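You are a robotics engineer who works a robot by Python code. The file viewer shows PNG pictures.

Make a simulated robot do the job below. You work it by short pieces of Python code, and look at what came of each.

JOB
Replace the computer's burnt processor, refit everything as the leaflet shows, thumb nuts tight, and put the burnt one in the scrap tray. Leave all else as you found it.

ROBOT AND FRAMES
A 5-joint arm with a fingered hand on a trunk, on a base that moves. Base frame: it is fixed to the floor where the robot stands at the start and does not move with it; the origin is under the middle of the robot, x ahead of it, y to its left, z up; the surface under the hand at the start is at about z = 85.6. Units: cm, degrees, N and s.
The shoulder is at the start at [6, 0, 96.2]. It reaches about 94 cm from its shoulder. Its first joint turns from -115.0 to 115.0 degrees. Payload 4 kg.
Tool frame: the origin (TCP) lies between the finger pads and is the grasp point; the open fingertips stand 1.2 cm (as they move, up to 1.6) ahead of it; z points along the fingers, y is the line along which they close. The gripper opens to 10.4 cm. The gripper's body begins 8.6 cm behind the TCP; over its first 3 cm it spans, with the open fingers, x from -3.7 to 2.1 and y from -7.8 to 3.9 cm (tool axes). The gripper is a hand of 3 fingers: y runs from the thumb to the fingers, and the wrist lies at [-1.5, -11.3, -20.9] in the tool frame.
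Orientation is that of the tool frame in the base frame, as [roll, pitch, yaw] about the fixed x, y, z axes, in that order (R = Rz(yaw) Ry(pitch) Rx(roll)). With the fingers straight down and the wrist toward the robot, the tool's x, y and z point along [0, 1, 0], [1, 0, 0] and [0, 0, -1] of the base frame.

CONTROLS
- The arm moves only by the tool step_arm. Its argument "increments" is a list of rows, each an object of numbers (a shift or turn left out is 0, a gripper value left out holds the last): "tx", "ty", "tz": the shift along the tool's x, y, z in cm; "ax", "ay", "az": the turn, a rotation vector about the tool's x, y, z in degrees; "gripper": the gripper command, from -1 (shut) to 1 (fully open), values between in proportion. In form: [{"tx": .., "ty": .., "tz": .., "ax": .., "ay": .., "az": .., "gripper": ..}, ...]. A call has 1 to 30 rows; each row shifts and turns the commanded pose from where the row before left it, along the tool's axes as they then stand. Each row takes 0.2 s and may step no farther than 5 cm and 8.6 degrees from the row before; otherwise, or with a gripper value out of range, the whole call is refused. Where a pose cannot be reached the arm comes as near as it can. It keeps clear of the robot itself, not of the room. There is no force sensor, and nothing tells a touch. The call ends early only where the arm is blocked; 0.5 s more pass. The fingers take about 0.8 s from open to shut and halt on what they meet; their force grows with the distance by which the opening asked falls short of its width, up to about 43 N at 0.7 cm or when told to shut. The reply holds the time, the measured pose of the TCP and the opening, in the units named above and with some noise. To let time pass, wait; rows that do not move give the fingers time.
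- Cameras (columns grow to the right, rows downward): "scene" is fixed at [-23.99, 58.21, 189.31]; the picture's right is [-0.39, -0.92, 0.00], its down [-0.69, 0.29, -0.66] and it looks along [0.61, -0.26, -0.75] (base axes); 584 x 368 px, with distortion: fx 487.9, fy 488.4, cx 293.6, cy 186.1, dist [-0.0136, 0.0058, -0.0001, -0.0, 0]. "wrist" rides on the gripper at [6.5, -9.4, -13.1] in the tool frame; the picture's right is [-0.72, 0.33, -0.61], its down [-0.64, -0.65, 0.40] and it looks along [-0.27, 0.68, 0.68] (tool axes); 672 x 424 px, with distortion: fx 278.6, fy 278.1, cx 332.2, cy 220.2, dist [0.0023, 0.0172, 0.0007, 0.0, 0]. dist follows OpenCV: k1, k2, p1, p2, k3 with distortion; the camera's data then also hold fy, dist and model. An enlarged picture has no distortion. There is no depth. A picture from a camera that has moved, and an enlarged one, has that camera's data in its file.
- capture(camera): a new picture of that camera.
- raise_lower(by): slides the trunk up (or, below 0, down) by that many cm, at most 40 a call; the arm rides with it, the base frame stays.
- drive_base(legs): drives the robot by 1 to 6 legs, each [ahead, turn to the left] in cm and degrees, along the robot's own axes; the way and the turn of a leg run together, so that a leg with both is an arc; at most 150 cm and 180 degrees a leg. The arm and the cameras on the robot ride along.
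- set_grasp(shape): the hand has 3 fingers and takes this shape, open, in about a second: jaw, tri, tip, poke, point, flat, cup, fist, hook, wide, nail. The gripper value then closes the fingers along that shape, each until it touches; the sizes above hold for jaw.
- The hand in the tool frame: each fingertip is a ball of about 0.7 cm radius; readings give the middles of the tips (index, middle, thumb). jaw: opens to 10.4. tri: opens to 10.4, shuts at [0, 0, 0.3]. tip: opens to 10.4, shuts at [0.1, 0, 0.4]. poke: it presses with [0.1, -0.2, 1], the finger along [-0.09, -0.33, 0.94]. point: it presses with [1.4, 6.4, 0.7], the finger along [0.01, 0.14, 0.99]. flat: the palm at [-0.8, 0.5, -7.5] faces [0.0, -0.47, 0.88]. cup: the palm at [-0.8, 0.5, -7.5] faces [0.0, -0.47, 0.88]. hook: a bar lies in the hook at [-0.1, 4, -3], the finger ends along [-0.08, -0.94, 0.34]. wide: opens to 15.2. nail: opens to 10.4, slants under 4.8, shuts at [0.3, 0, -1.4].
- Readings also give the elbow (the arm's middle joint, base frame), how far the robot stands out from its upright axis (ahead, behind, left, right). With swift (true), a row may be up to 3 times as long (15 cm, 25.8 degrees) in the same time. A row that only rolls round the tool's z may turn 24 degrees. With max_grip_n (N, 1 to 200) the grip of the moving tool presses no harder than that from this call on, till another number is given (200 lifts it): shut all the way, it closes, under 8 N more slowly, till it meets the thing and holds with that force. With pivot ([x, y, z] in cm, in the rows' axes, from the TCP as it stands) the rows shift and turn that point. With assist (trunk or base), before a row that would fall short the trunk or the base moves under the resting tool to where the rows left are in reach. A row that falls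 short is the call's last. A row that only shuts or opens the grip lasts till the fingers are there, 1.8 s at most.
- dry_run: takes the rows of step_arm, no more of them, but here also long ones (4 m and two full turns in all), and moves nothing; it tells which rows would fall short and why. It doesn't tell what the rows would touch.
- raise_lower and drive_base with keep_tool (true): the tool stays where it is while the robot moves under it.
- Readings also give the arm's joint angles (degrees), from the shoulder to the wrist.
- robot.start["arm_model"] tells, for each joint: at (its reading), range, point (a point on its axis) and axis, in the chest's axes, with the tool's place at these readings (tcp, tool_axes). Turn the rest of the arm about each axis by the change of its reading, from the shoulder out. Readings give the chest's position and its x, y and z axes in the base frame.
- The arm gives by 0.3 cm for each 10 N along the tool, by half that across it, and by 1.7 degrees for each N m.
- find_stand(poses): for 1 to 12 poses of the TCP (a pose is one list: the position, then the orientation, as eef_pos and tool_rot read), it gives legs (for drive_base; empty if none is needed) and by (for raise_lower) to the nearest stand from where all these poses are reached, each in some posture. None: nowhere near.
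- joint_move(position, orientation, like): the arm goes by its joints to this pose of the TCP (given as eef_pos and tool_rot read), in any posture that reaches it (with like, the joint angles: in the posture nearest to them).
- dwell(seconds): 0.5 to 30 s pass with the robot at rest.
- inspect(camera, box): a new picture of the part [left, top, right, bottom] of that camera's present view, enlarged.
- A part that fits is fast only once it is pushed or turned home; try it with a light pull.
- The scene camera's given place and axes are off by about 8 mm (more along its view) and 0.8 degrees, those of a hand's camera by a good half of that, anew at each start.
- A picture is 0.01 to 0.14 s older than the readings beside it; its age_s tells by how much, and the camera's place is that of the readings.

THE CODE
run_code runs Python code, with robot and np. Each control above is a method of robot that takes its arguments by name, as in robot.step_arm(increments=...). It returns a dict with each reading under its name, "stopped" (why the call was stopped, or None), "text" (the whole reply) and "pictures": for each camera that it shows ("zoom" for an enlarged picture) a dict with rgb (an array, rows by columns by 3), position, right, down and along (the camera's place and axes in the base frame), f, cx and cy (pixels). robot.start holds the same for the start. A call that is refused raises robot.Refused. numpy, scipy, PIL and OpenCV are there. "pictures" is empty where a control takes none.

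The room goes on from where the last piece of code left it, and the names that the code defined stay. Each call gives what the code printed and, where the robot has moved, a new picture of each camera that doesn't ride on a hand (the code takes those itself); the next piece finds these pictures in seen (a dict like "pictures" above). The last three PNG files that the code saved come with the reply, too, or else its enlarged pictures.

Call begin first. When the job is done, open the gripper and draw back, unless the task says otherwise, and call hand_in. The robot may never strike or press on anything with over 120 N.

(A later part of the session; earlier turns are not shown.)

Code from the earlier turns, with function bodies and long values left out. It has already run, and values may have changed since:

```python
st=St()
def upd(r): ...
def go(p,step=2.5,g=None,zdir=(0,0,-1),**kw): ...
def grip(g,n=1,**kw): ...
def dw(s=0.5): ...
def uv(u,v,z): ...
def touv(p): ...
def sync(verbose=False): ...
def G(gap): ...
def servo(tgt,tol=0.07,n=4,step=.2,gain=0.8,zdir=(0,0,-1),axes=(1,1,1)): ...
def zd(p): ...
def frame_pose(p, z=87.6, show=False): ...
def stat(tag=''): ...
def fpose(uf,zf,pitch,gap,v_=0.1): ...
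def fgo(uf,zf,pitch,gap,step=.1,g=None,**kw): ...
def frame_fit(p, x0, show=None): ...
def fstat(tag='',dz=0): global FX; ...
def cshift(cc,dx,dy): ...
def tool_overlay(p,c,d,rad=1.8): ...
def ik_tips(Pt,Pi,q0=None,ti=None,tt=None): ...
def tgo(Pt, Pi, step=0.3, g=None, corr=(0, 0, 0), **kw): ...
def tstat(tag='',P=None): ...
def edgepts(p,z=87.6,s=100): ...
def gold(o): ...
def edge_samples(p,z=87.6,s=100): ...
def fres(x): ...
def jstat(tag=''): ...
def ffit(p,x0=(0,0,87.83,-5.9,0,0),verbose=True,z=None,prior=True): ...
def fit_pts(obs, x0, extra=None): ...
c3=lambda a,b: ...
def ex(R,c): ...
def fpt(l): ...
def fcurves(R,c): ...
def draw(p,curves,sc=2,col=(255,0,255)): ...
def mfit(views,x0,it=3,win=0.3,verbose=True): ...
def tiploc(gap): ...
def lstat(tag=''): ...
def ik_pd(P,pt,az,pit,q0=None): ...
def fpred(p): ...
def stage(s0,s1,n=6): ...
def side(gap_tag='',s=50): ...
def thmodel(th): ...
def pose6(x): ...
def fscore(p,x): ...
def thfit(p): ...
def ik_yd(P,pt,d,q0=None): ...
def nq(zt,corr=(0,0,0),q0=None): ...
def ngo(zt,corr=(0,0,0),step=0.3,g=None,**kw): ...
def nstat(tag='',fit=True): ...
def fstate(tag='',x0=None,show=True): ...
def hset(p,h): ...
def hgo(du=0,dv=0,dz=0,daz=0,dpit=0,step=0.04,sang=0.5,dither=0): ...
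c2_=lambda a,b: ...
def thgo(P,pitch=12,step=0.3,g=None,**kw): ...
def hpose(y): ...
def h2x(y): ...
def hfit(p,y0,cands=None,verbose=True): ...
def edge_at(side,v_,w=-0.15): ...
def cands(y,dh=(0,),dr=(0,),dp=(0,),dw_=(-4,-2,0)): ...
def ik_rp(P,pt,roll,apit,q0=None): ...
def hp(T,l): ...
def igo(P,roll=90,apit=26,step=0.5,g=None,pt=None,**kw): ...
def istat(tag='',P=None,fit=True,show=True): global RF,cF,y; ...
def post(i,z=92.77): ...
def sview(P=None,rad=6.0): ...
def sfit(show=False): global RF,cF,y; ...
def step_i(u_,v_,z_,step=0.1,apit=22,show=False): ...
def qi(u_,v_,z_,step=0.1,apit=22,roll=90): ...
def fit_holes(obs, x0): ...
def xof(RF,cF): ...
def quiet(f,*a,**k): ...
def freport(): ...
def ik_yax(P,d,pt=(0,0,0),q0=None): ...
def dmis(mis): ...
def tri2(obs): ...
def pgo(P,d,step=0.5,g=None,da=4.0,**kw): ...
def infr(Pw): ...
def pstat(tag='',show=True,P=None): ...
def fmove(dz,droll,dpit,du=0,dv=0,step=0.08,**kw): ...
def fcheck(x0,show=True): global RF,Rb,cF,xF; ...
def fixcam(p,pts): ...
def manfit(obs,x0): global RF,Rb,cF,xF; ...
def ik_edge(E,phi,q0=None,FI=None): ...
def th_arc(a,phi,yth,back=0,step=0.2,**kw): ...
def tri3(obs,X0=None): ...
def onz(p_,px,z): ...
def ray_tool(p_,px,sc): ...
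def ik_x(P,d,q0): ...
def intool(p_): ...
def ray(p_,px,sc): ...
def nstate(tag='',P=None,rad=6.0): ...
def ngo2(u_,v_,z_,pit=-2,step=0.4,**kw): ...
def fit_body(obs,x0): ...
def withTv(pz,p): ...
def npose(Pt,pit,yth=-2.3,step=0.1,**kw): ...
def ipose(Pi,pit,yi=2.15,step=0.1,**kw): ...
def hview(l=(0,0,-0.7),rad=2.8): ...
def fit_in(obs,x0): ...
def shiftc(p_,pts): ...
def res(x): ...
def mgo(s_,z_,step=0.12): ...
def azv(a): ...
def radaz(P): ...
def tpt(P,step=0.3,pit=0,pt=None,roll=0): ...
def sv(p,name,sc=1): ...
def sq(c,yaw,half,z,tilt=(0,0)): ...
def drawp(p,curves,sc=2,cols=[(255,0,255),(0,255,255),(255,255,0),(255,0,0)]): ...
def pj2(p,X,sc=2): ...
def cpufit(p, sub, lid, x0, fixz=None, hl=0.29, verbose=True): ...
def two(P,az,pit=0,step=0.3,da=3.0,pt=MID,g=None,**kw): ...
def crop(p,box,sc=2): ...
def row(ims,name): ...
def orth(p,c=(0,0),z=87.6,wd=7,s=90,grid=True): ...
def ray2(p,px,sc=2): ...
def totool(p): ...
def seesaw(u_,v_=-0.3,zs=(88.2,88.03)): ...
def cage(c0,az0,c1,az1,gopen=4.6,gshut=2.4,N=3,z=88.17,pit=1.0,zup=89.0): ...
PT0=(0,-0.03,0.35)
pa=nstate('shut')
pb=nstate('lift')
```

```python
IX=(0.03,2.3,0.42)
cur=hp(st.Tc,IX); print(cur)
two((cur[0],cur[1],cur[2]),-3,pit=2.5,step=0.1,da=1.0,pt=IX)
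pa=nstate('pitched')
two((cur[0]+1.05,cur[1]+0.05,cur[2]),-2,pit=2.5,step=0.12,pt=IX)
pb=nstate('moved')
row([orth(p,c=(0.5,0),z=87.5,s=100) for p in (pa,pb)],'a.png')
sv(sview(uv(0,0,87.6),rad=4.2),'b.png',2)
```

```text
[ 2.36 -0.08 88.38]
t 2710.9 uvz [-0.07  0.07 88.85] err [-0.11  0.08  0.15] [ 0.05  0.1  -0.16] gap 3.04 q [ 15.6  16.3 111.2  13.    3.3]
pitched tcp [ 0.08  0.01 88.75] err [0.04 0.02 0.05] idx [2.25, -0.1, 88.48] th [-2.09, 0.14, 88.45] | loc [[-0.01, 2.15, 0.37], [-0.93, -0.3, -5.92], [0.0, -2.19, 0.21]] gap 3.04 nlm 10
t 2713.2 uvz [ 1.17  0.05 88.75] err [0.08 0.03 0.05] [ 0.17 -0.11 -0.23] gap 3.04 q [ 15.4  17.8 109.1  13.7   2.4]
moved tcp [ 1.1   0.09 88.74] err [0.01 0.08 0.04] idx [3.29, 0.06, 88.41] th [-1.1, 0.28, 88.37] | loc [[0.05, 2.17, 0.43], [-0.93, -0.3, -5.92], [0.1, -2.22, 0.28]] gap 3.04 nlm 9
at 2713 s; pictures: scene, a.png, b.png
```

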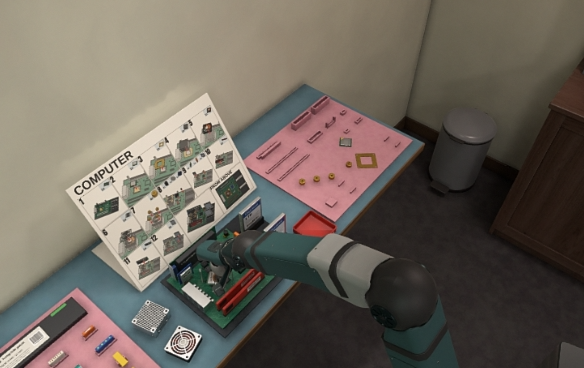

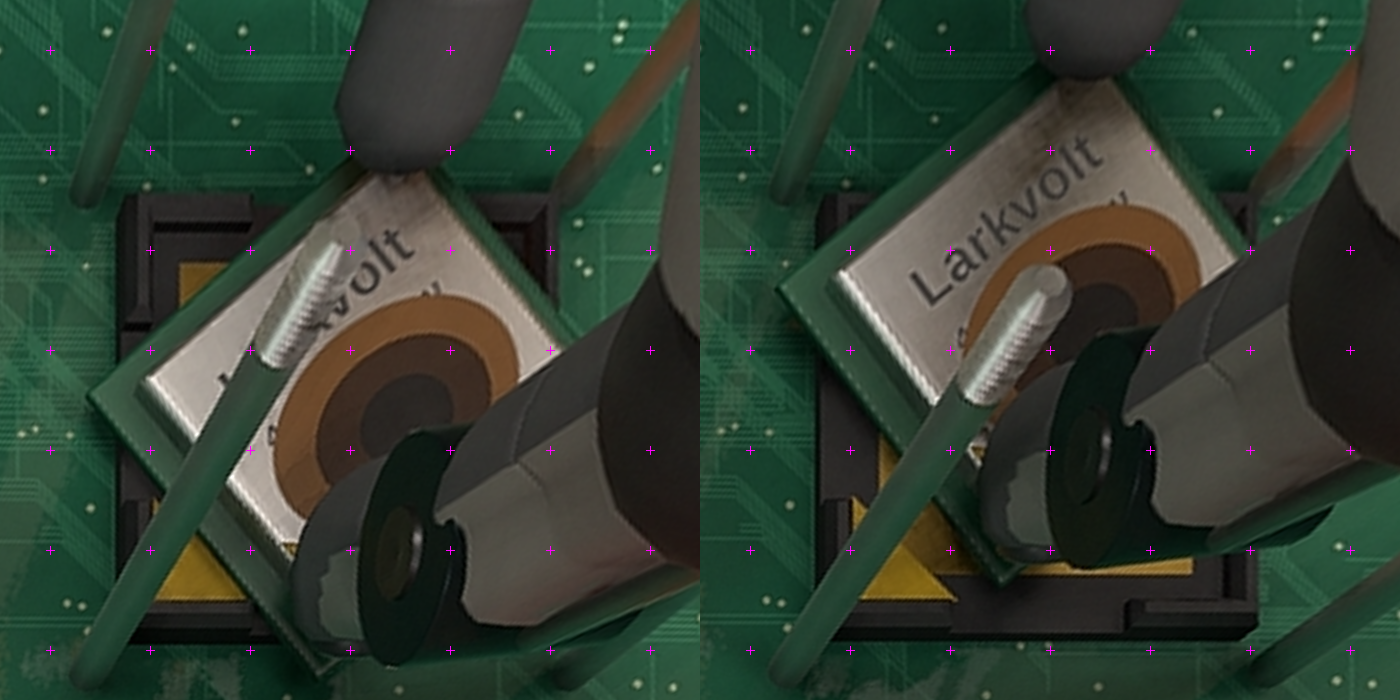

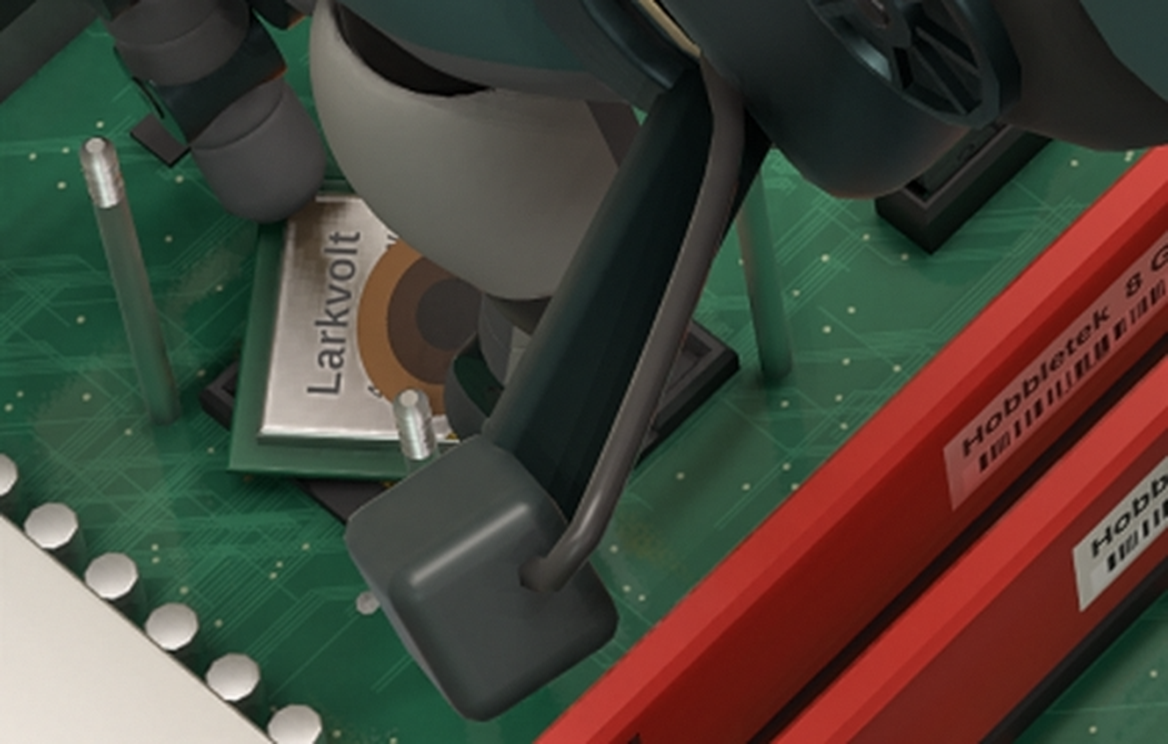

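```python
cur=hp(st.Tc,PT0); print(cur)
two((1.15,-0.1,cur[2]),14,pit=2.5,step=0.1,da=1.5,pt=PT0)
pa=nstate('turned')
grip(G(5.0),3,max_grip_n=4)
pb=nstate('open')
two((1.0,0.0,89.6),3,pit=2,step=0.3,da=3,pt=PT0)
pc=nstate('up')
row([orth(p,c=(0.8,0),z=87.55,s=75) for p in (pa,pb,pc)],'a.png')
```

```text
[ 1.08  0.02 88.35]
t 2716.5 uvz [ 1.18 -0.08 88.66] err [ 0.03 -0.05 -0.03] [-0.22 -0.21  0.03] gap 3.16 q [ 14.4  17.7 109.4  12.  -16.8]
turned tcp [ 1.22 -0.07 88.76] err [ 0.07 -0.04  0.07] idx [3.35, 0.43, 88.43] th [-1.02, -0.67, 88.47] | loc [[0.05, 2.17, 0.43], [-0.84, -0.27, -5.74], [0.0, -2.33, 0.19]] gap 3.16 nlm 6
t 2717.8 uvz [ 1.18 -0.07 88.65] err [ 0.03 -0.04 -0.04] [-0.22 -0.21  0.03] gap 4.99 q [ 14.4  17.7 109.4  11.9 -16.7]
open tcp [ 1.21 -0.06 88.75] err [ 0.06 -0.03  0.06] idx [4.38, 0.59, 88.52] th [-1.96, -0.93, 88.45] | loc [[-0.07, 3.22, 0.41], [-0.85, -0.47, -4.68], [-0.04, -3.3, 0.16]] gap 4.99 nlm 6
t 2719.2 uvz [ 0.94  0.05 89.89] err [-0.08  0.04 -0.06] [-0.04 -0.2   0.02] gap 4.99 q [ 15.1  16.9 107.9  16.   -3.8]
up tcp [ 1.    0.01 89.93] err [-0.02 -0.   -0.02] idx [4.23, 0.09, 89.63] th [-2.29, -0.21, 89.65] | loc [[-0.07, 3.22, 0.41], [-0.85, -0.47, -4.68], [-0.04, -3.3, 0.16]] gap 4.99 nlm 9
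at 2719 s; pictures: scene, a.png
```

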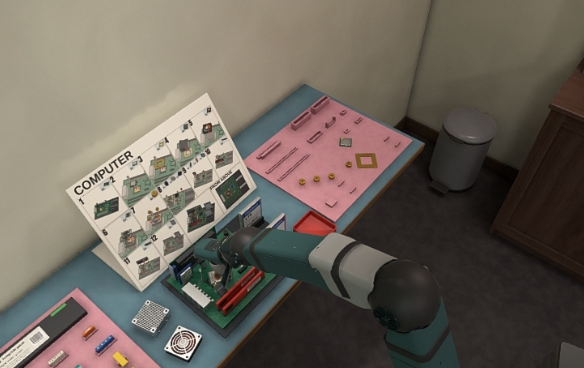

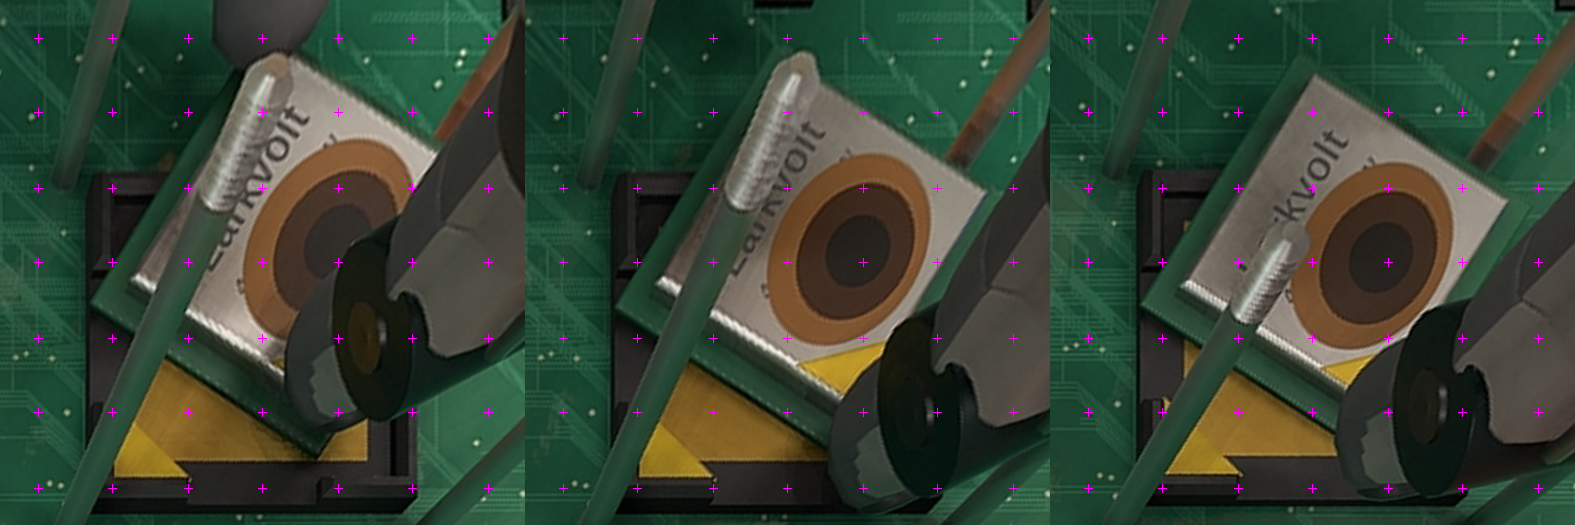

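```python
def stroke(c0,az0,c1,az1,z=88.1,pit=0,gopen=4.6,N=8,lift=0.1):
    two((c0[0],c0[1],89.2),az0,pit=pit,step=0.4,g=G(gopen),pt=PT0)
    sync()
    two((c0[0],c0[1],z),az0,pit=pit,step=0.2,pt=PT0)
    pa=nstate('down')
    grip(-1,1,max_grip_n=N); dw(0.5)
    pb=nstate('shut')
    if c1 is not None:
        two((c1[0],c1[1],z+lift),az1,pit=pit,step=0.1,da=1.5,pt=PT0)
    pc=nstate('turned')
    row([orth(p,c=(0.8,0),z=87.5,s=75) for p in (pa,pb,pc)],'a.png')
    return pc
pc=stroke((1.05,-0.3),1.5,(1.0,-0.15),14,z=88.08)
```

```text
t 2719.9 uvz [ 0.96 -0.34 89.46] err [-0.12 -0.05 -0.09] [-0.18 -0.11  0.23] gap 4.37 q [ 15.5  18.  106.3  18.5  -2.6]
t 2721.4 uvz [ 1.12 -0.14 88.46] err [0.04 0.15 0.03] [-0.18 -0.11  0.23] gap 4.66 q [ 15.5  19.  106.9  17.   -2.7]
down tcp [ 1.11 -0.31 88.41] err [ 0.03 -0.02 -0.02] idx [4.13, -0.21, 88.09] th [-2.02, -0.44, 88.1] | loc [[0.02, 3.03, 0.33], [-0.97, -0.37, -4.63], [-0.03, -3.13, 0.3]] gap 4.66 nlm 7
t 2723.2 uvz [ 1.02 -0.33 88.52] err [-0.06 -0.04  0.09] [-0.28 -0.21  0.13] gap 3.12 q [ 15.6  18.9 106.9  17.1  -2.6]
shut tcp [ 1.01 -0.34 88.55] err [-0.07 -0.05  0.12] idx [2.71, -0.25, 88.23] th [-1.79, -0.44, 88.23] | loc [[0.05, 1.7, 0.32], [-0.81, -0.37, -5.42], [-0.01, -2.8, 0.31]] gap 3.12 nlm 8
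t 2726.4 uvz [ 1.   -0.15 88.68] err [-0.01 -0.07  0.16] [-0.14  0.17  0.09] gap 2.42 q [ 14.5  18.5 107.4  15.9 -16.9]
turned tcp [ 0.99 -0.15 88.58] err [-0.02 -0.06  0.05] idx [2.53, 0.18, 88.19] th [-0.94, -0.63, 88.34] | loc [[0.01, 1.57, 0.39], [-0.72, -0.28, -5.72], [0.05, -1.99, 0.23]] gap 2.42 nlm 6
at 2726 s; pictures: scene, a.png
```

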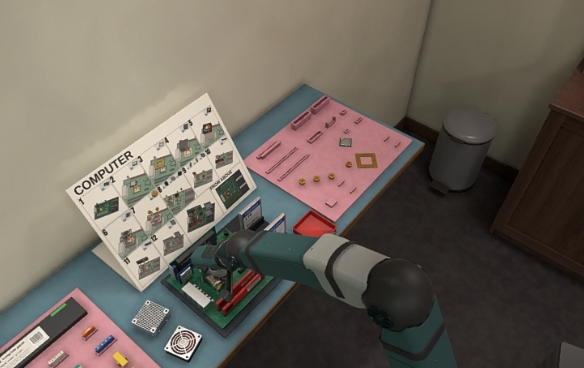

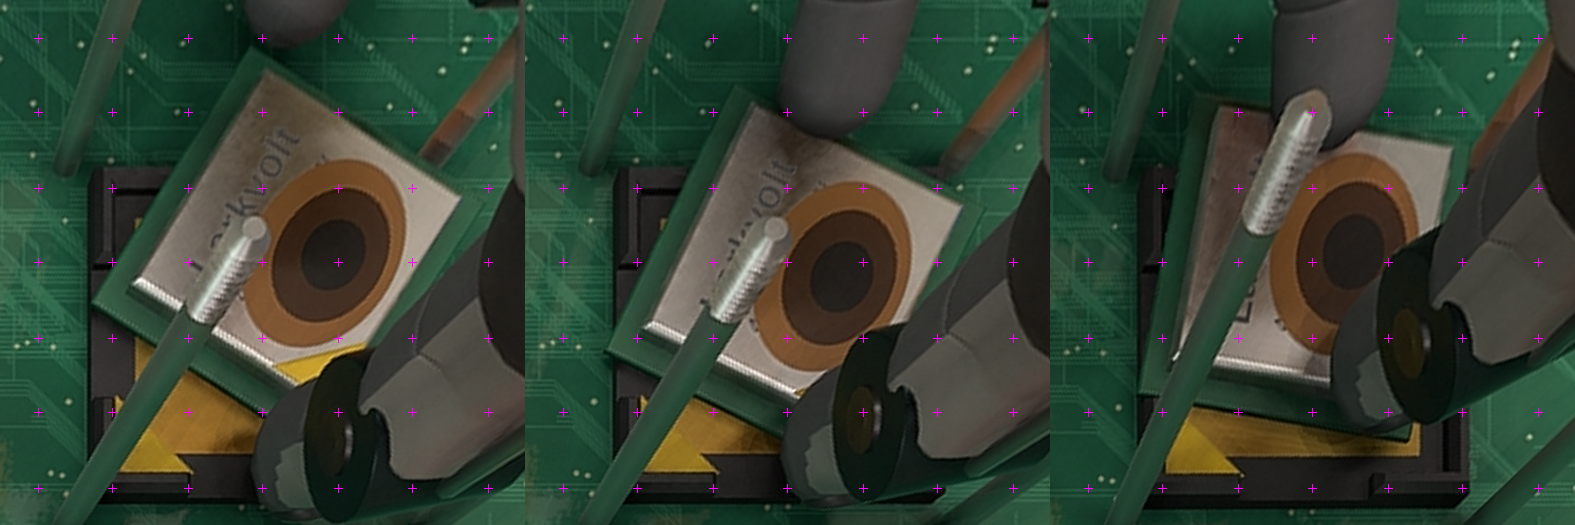

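```python
two((1.15,-0.2,88.18),14,pit=0,step=0.1,pt=PT0)
grip(G(4.6),3,max_grip_n=4)
two((1.1,-0.15,89.6),10,pit=0,step=0.3,da=3,pt=PT0)
two((1.0,0,93.5),0,pit=0,step=1.0,da=3,pt=PT0)
p1=nstate('up')
go(uv(0.5,-5,99),step=2.5)
b=sview(uv(0,0,87.6),rad=4.2)
sv(b,'b.png',2)
row([orth(p1,z=87.5,s=110),orth(b,z=87.5,s=110)],'c.png')
```

```text
t 2727.1 uvz [ 1.17 -0.05 88.59] err [0.   0.08 0.07] [-0.07  0.08  0.11] gap 2.37 q [ 14.4  18.8 107.   16.  -16.9]
t 2728.7 uvz [ 1.34 -0.05 88.59] err [0.17 0.08 0.07] [-0.05 -0.01  0.13] gap 4.61 q [ 14.3  18.9 107.   15.9 -16.8]
t 2730.2 uvz [ 1.02  0.11 90.06] err [-0.1   0.21  0.11] [0.01 0.   0.03] gap 4.63 q [ 14.6  17.6 106.1  18.6 -12. ]
t 2731.7 uvz [ 0.93  0.04 93.76] err [-0.1   0.04 -0.09] [-0.03 -0.1   0.03] gap 4.63 q [ 15.3  14.8 103.4  24.7  -0.3]
up tcp [ 0.93  0.05 93.73] err [-0.1   0.05 -0.12] idx [3.99, 0.05, 93.32] th [-2.22, 0.02, 93.35] | loc [[0.0, 3.06, 0.41], [-0.85, -0.25, -4.66], [-0.03, -3.15, 0.38]] gap 4.63 nlm 11
t 2732.9 uvz [ 0.56 -5.02 98.98] err [ 0.06 -0.02 -0.02] [-0.02 -0.2  -0.15] gap 4.63 q [20.5 11.5 98.9 32.4  0. ]
at 2733 s; pictures: scene, b.png, c.png
```

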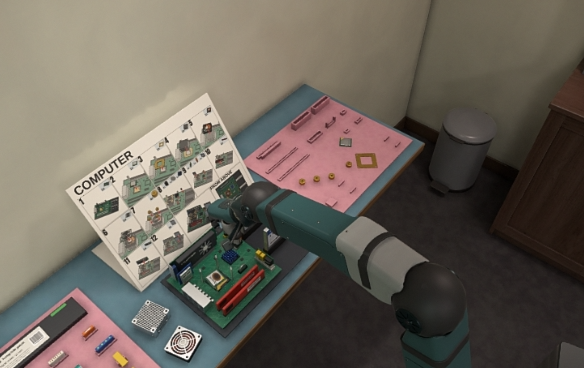

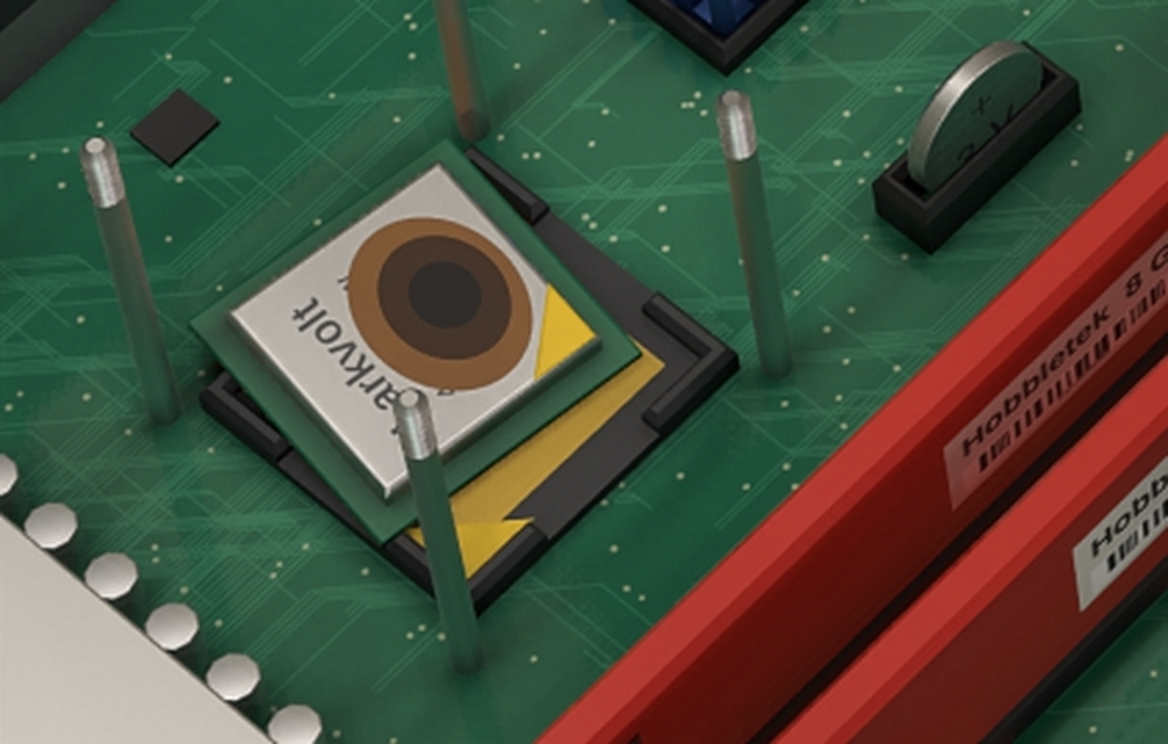

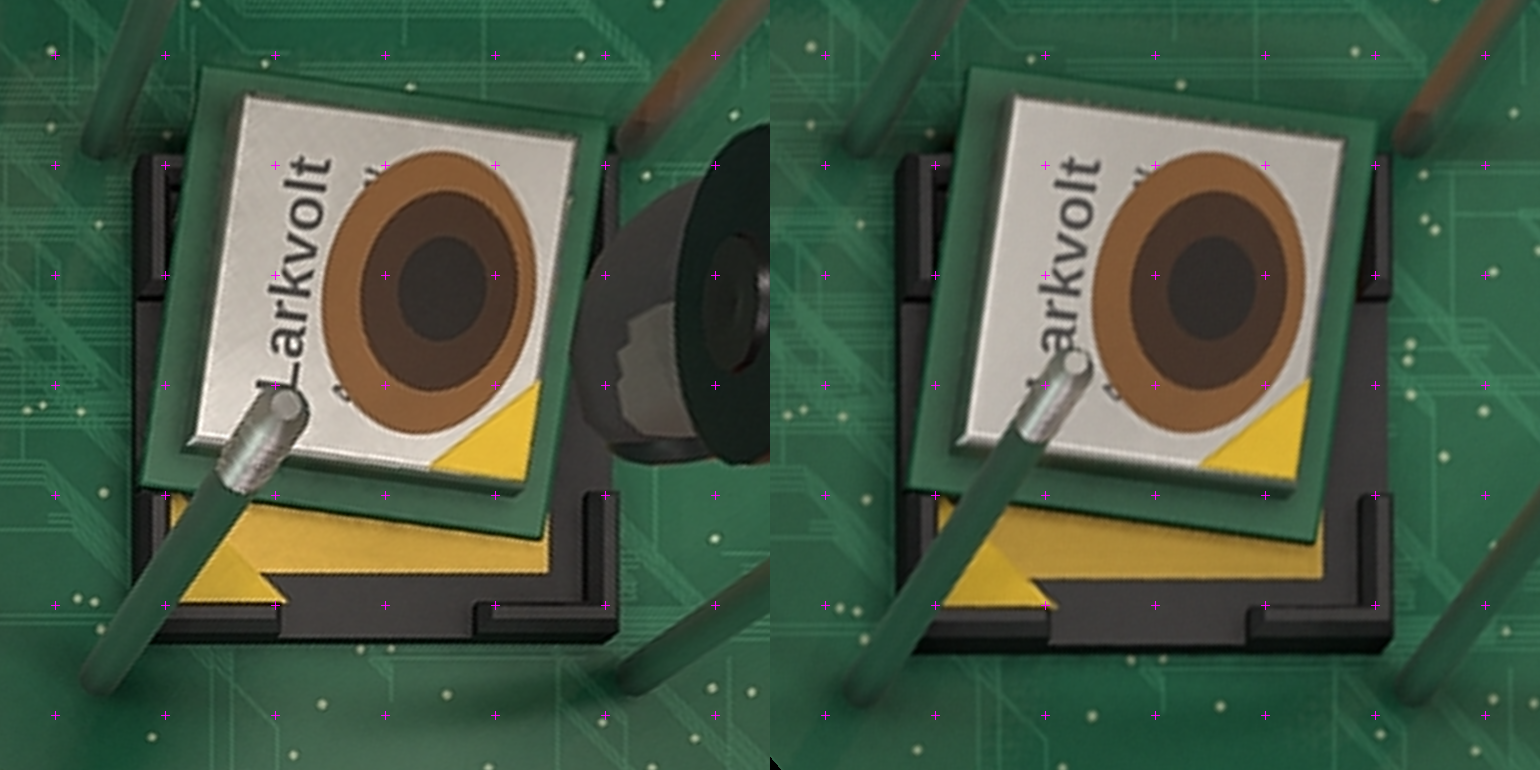

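```python
x=cpufit(b,{0:(190,325),1:(385,542),2:(641,353),3:(449,139)},{0:(230,314),2:(598,336),3:(441,162)},[0.7,0.1,-8,87.5,0.08,0.0],fixz=(87.5,0.03))
print([np.round(touv(P),2) for P in sq(x[:2],x[2],1.865,x[3],x[4:6])[:4]])
r=robot.set_grasp(shape='nail'); upd(r); st.g=1.0
grip(G(4.3),3,max_grip_n=5); dw(0.5)
print(st.r['fingertips'],st.r['finger_gap'])
zi=robot.inspect(camera='wrist',box=[290,190,416,270])['pictures']['zoom']
zt=robot.inspect(camera='wrist',box=[280,270,406,350])['pictures']['zoom']
sv(zi,'a.png',1.5); sv(zt,'b.png',1.5)
```

```text
[ 0.7   0.1  -7.39 87.52  0.06 -0.01] [ 0.9 -1.9 -0.1  1.3  1.9 -1.  -0.9 -1.3  5.1 -0.8 -4.8  0.  -2.1  3.9  0.5  0.3 -0. ]
[array([ 2.79,  1.71, 87.63]), array([-0.91,  2.19, 87.4 ]), array([-1.38, -1.5 , 87.4 ]), array([ 2.31, -1.98, 87.63])]
t 2736.4 uvz [ 0.56 -5.04 98.95] err [ 0.06 -0.04 -0.05] [-0.12 -0.19 -0.15] gap 4.25 q [20.5 11.5 98.9 32.4 -0.1]
[[0.11, 2.79, -1.42], [-0.85, -0.37, -4.71], [0.09, -2.9, -1.51]] 4.3
at 2737 s; pictures: scene, a.png, b.png
```

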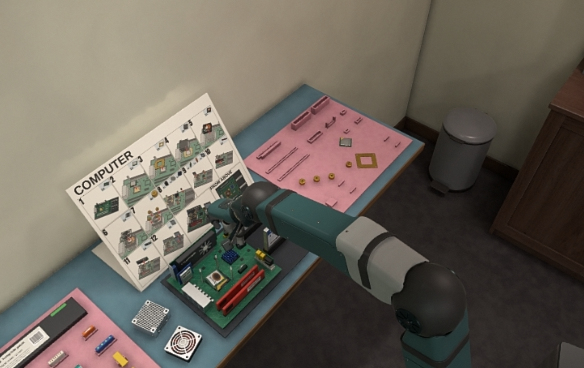

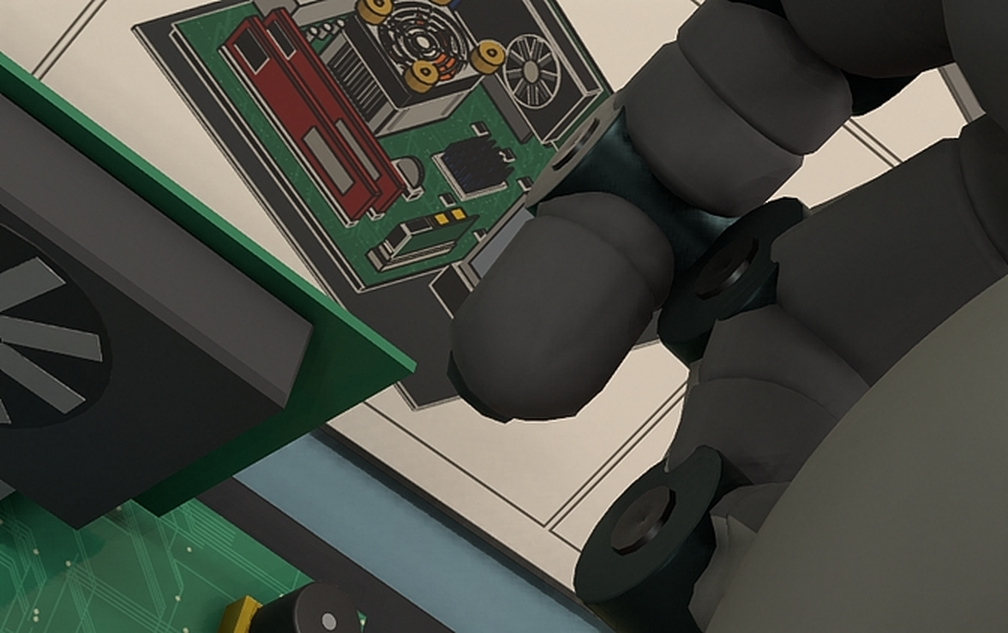

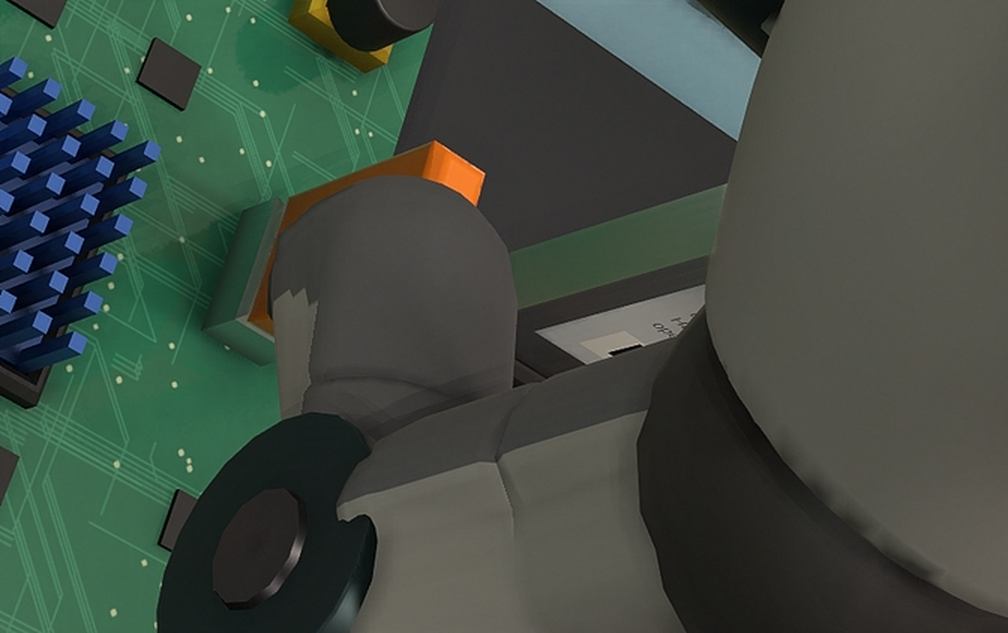

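```python
grip(G(4.0),2); dw(0.5)
ngo2(0.75,-0.03,95,pit=1,step=2)
ngo2(0.75,-0.03,91,pit=1,step=1.2)
sync()
ngo2(0.75,-0.03,87.6,pit=1,step=0.4)
pa=nstate('mid')
ngo2(0.75,-0.03,86.5,pit=1,step=0.15)
pb=nstate('down')
row([crop(p,(170,90,450,370),2.4) for p in (pa,pb)],'a.png')
```

```text
t 2737.8 uvz [ 0.56 -5.04 98.95] err [ 0.06 -0.04 -0.05] [-0.12 -0.19 -0.15] gap 4.03 q [20.5 11.5 98.9 32.4 -0.1]
mid tcp [ 0.73 -0.   87.57] err [-0.02  0.03 -0.03] idx [3.34, 0.09, 88.97] th [-2.08, 0.06, 89.01] | loc [[0.1, 2.64, -1.36], [-0.85, -0.37, -4.71], [0.05, -2.78, -1.49]] gap 4.04 nlm 7
down tcp [ 0.79 -0.04 86.46] err [ 0.04 -0.01 -0.04] idx [3.4, 0.05, 87.86] th [-2.02, 0.02, 87.9] | loc [[0.1, 2.64, -1.36], [-0.85, -0.37, -4.71], [0.05, -2.78, -1.49]] gap 4.04 nlm 7
at 2745 s; pictures: scene, a.png
```

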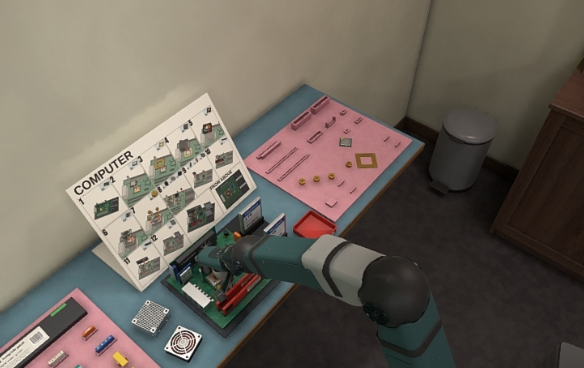

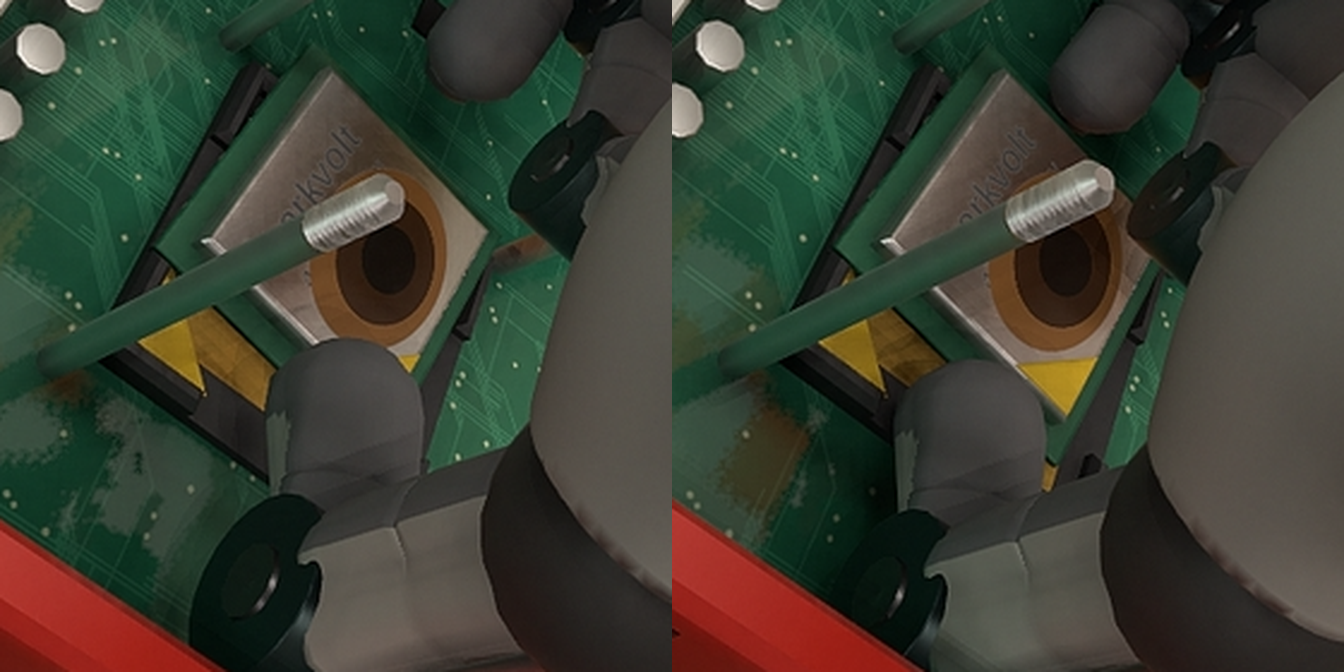

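```python
ngo2(0.72,-0.03,86.35,pit=1,step=0.1)
pa=nstate('down')
grip(-1,1,max_grip_n=8); dw(0.5)
pb=nstate('shut')
ngo2(0.72,-0.03,87.1,pit=1,step=0.15)
pc=nstate('lift')
row([crop(p,(200,90,450,370),2.1) for p in (pa,pb,pc)],'a.png')
sv(sview(uv(0,0,87.6),rad=4.2),'b.png',2)
```

```text
down tcp [ 0.77 -0.07 86.44] err [ 0.05 -0.04  0.09] idx [3.39, 0.02, 87.84] th [-2.04, -0.01, 87.89] | loc [[0.1, 2.64, -1.36], [-0.85, -0.37, -4.71], [0.05, -2.78, -1.49]] gap 4.04 nlm 7
t 2746.6 uvz [ 0.74  0.02 86.53] err [0.02 0.05 0.18] [-0.11 -0.2  -0.  ] gap 3.22 q [ 15.4  19.9 109.7  12.3   0. ]
shut tcp [ 0.74 -0.06 86.49] err [ 0.02 -0.03  0.14] idx [2.99, 0.09, 87.92] th [-1.7, 0.15, 87.95] | loc [[0.16, 2.27, -1.38], [-0.84, -0.34, -5.58], [0.19, -2.41, -1.51]] gap 3.13 nlm 8
lift tcp [ 0.75  0.03 86.95] err [ 0.03  0.06 -0.15] idx [3.0, 0.18, 88.37] th [-1.68, 0.23, 88.42] | loc [[0.16, 2.27, -1.38], [-0.85, -0.3, -5.53], [0.19, -2.41, -1.51]] gap 3.06 nlm 8
at 2748 s; pictures: scene, a.png, b.png
```

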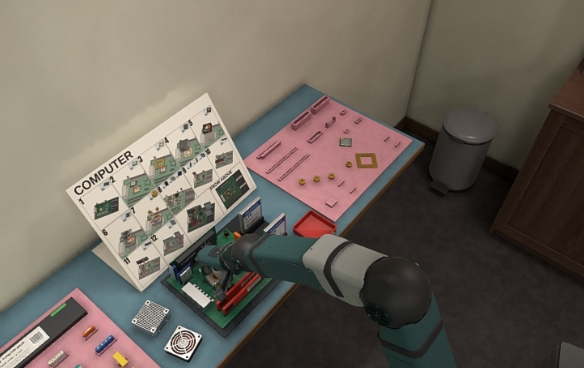

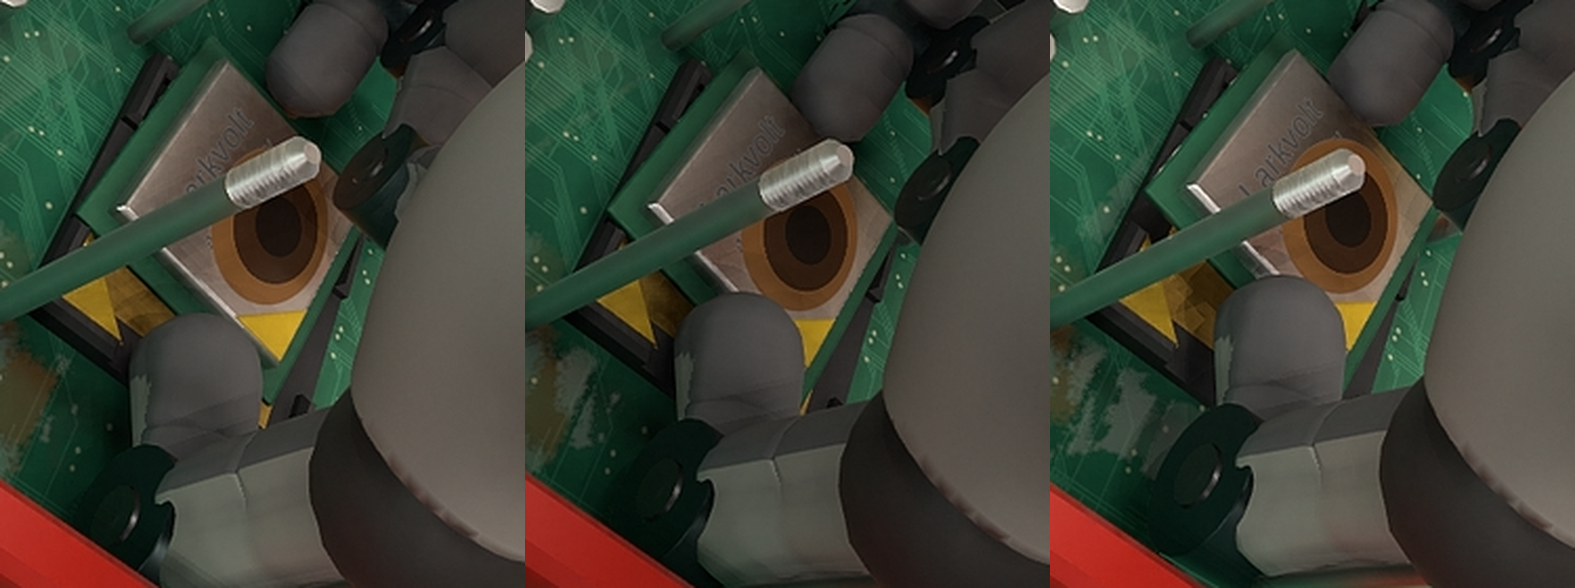

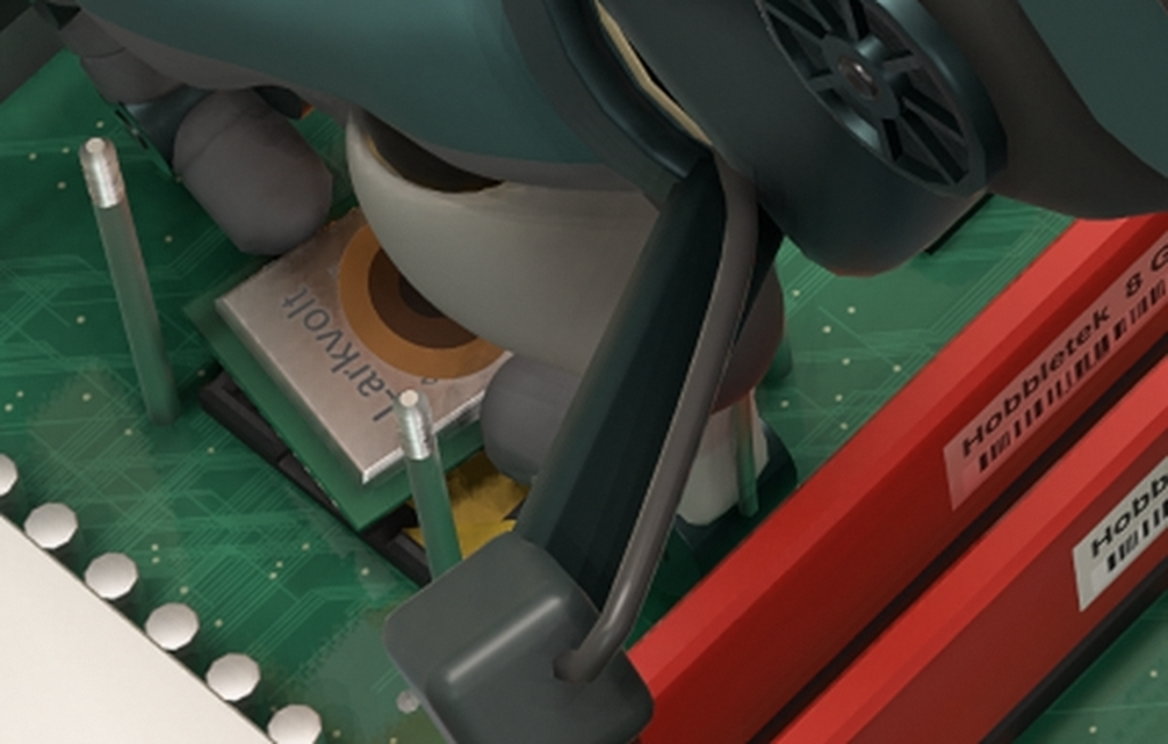

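```python
ps=[pc]
for z in (89,91.5,94.5):
    ngo2(0.72,0.0,z,pit=1,step=0.35)
    ps.append(nstate(str(z)))
HP=[]
def held(): 
    return robot.inspect(camera='wrist',box=[290,230,416,310])['pictures']['zoom']
h0=held(); sv(h0,'b.png',1.5)
row([crop(p,(170,60,480,400),1.25) for p in ps],'a.png')
```

```text
89 tcp [ 0.74  0.07 88.96] err [ 0.02  0.07 -0.04] idx [2.98, 0.22, 90.38] th [-1.7, 0.27, 90.42] | loc [[0.16, 2.27, -1.38], [-0.85, -0.3, -5.53], [0.19, -2.41, -1.51]] gap 3.06 nlm 7
91.5 tcp [ 0.93  0.04 91.34] err [ 0.21  0.04 -0.16] idx [3.17, 0.19, 92.76] th [-1.51, 0.24, 92.8] | loc [[0.16, 2.27, -1.38], [-0.85, -0.3, -5.53], [0.19, -2.41, -1.51]] gap 3.06 nlm 8
94.5 tcp [ 0.88  0.09 94.34] err [ 0.16  0.09 -0.16] idx [3.13, 0.24, 95.76] th [-1.55, 0.28, 95.8] | loc [[0.16, 2.27, -1.38], [-0.85, -0.3, -5.53], [0.19, -2.41, -1.51]] gap 3.06 nlm 10
at 2754 s; pictures: scene, b.png, a.png
```

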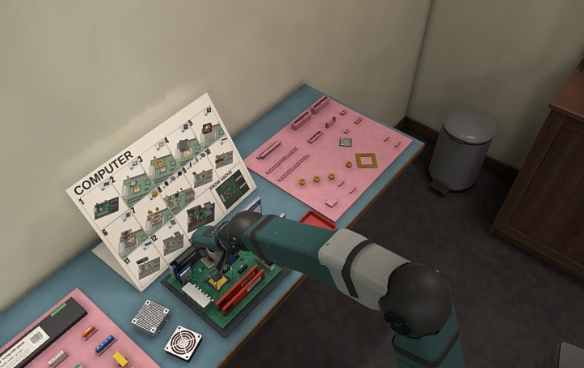

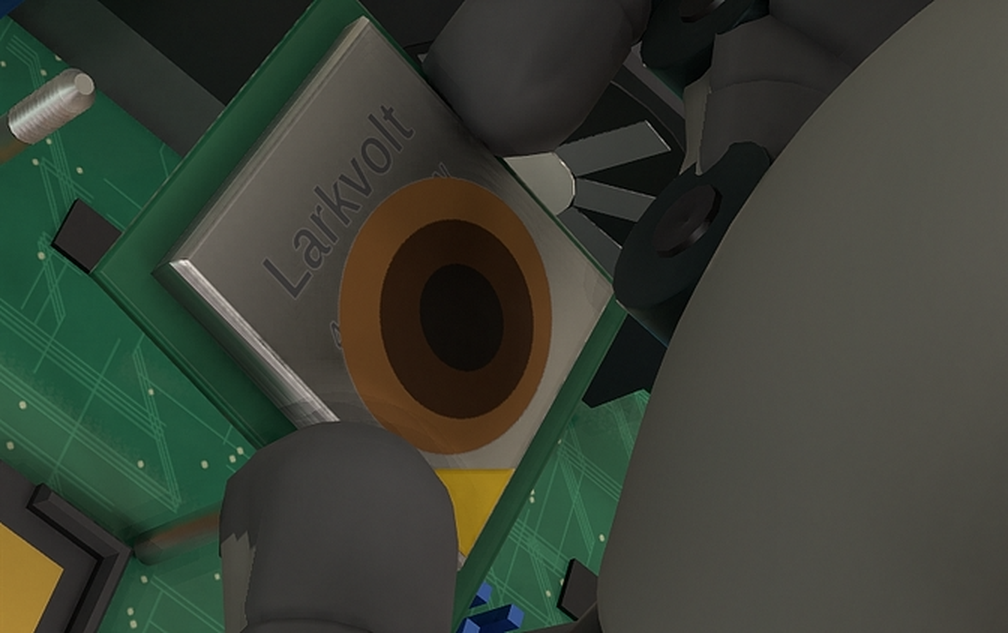

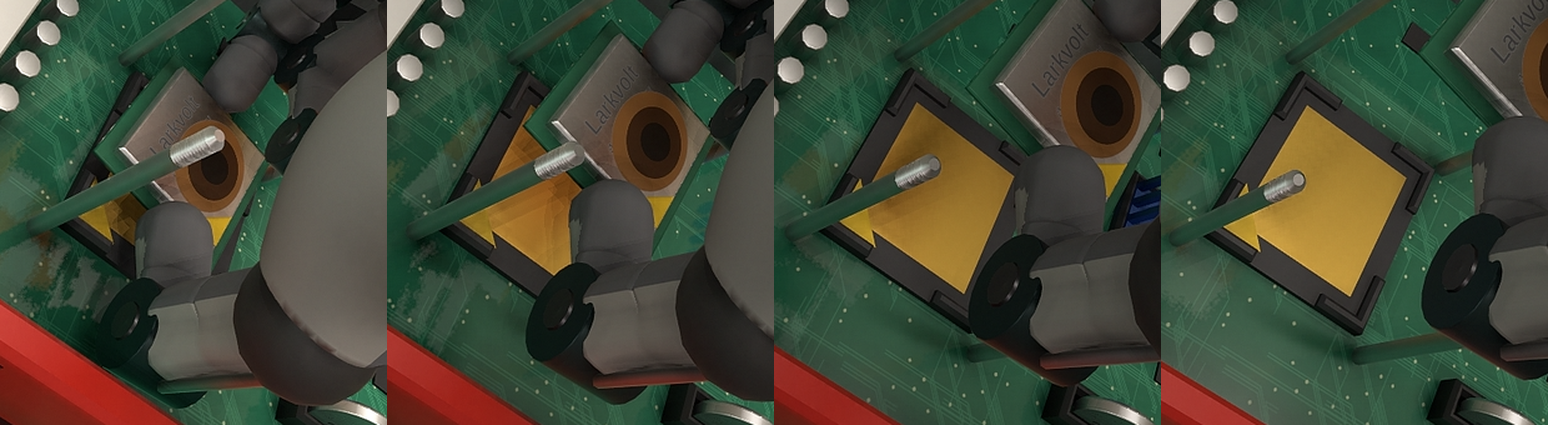

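```python
ngo2(0.72,0.0,101.5,pit=1,step=0.8)
h1=held()
s_=sview(uv(-4,-20,90),rad=14)
import cv2
im=drawp(s_,[np.array([uv(-3.6,-23.7,87.3),uv(-12,-23.7,87.3),uv(-12,-31.2,87.3),uv(-3.6,-31.2,87.3),uv(-3.6,-23.7,87.3)])])
sv(im,'a.png'); row([h0['rgb'],h1['rgb']],'b.png')
```

```text
at 2756 s; pictures: scene, a.png, b.png
```

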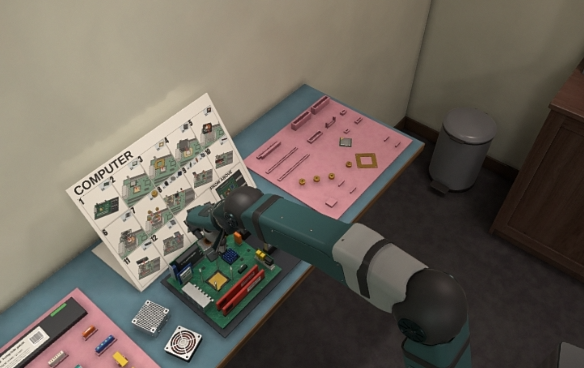

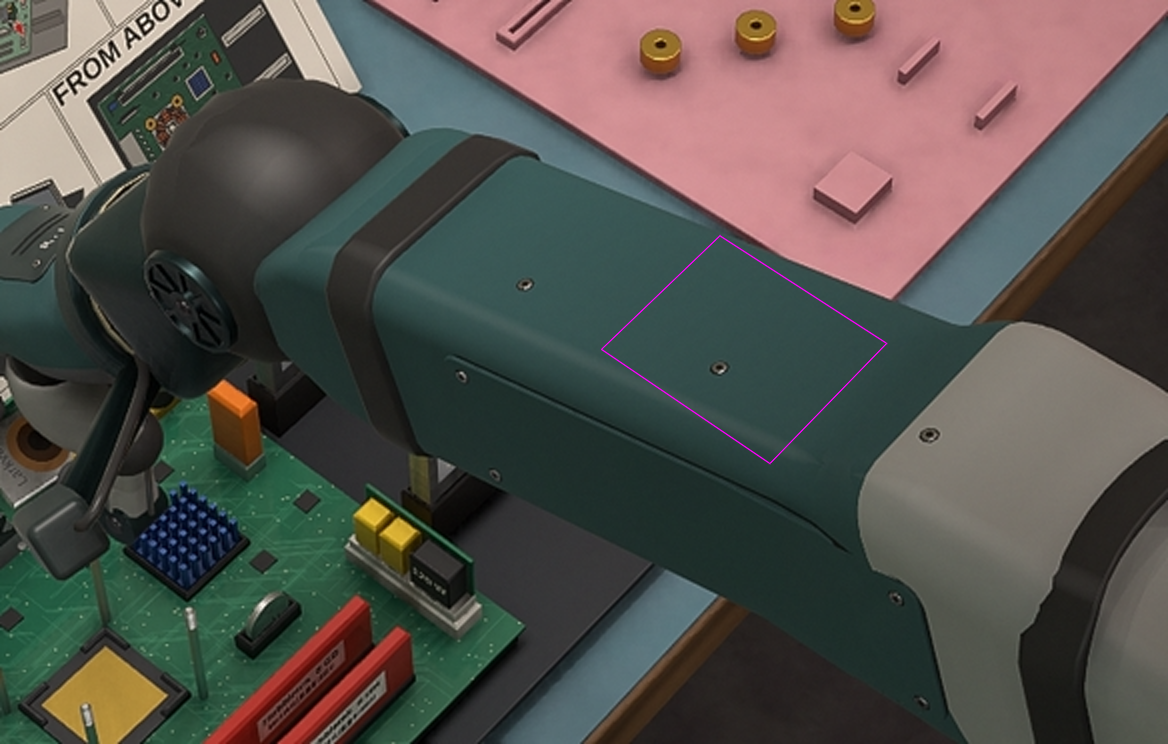

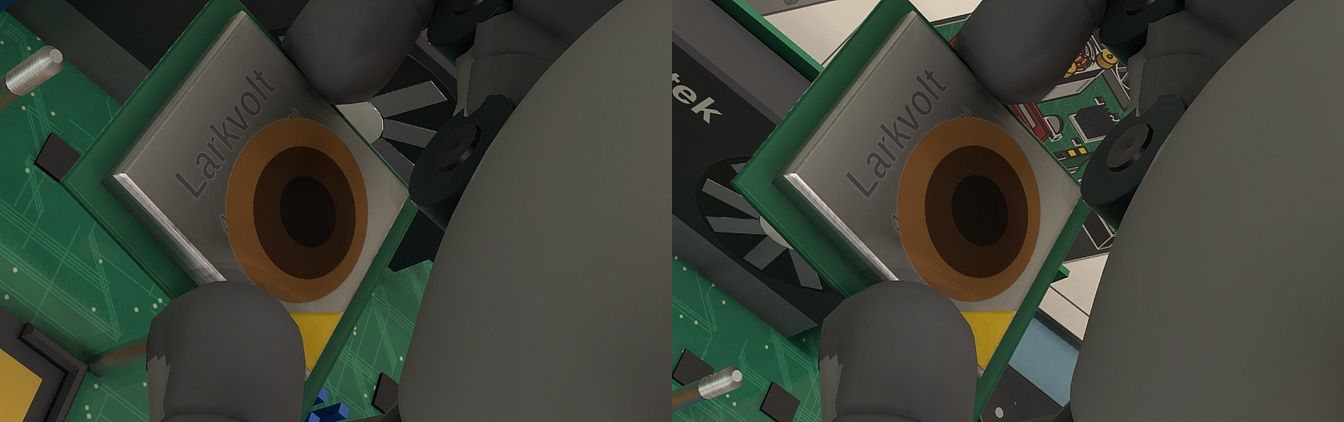

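```python
print(onz(s_,(432,540),86.3))
ngo2(-4,-8,101.5,pit=1,step=1.2)
ngo2(-7.5,-27.4,101.5,pit=1,step=1.3)
ngo2(-7.5,-27.4,92,pit=1,step=1.0)
sync()
w=robot.capture(camera='wrist')['pictures']['wrist']; sv(w,'a.png',2)
s_=sview(uv(-7.5,-27.4,88),rad=8); sv(s_,'b.png',2)
print(touv(st.T[:3,3]),st.r['finger_gap'],radaz((-7.5,-27.4)))
```

```text
[ -4.04 -13.22  86.3 ]
[ -7.18 -27.43  91.79] 0.57 -30.0267967454869
at 2765 s; pictures: scene, a.png, b.png
```

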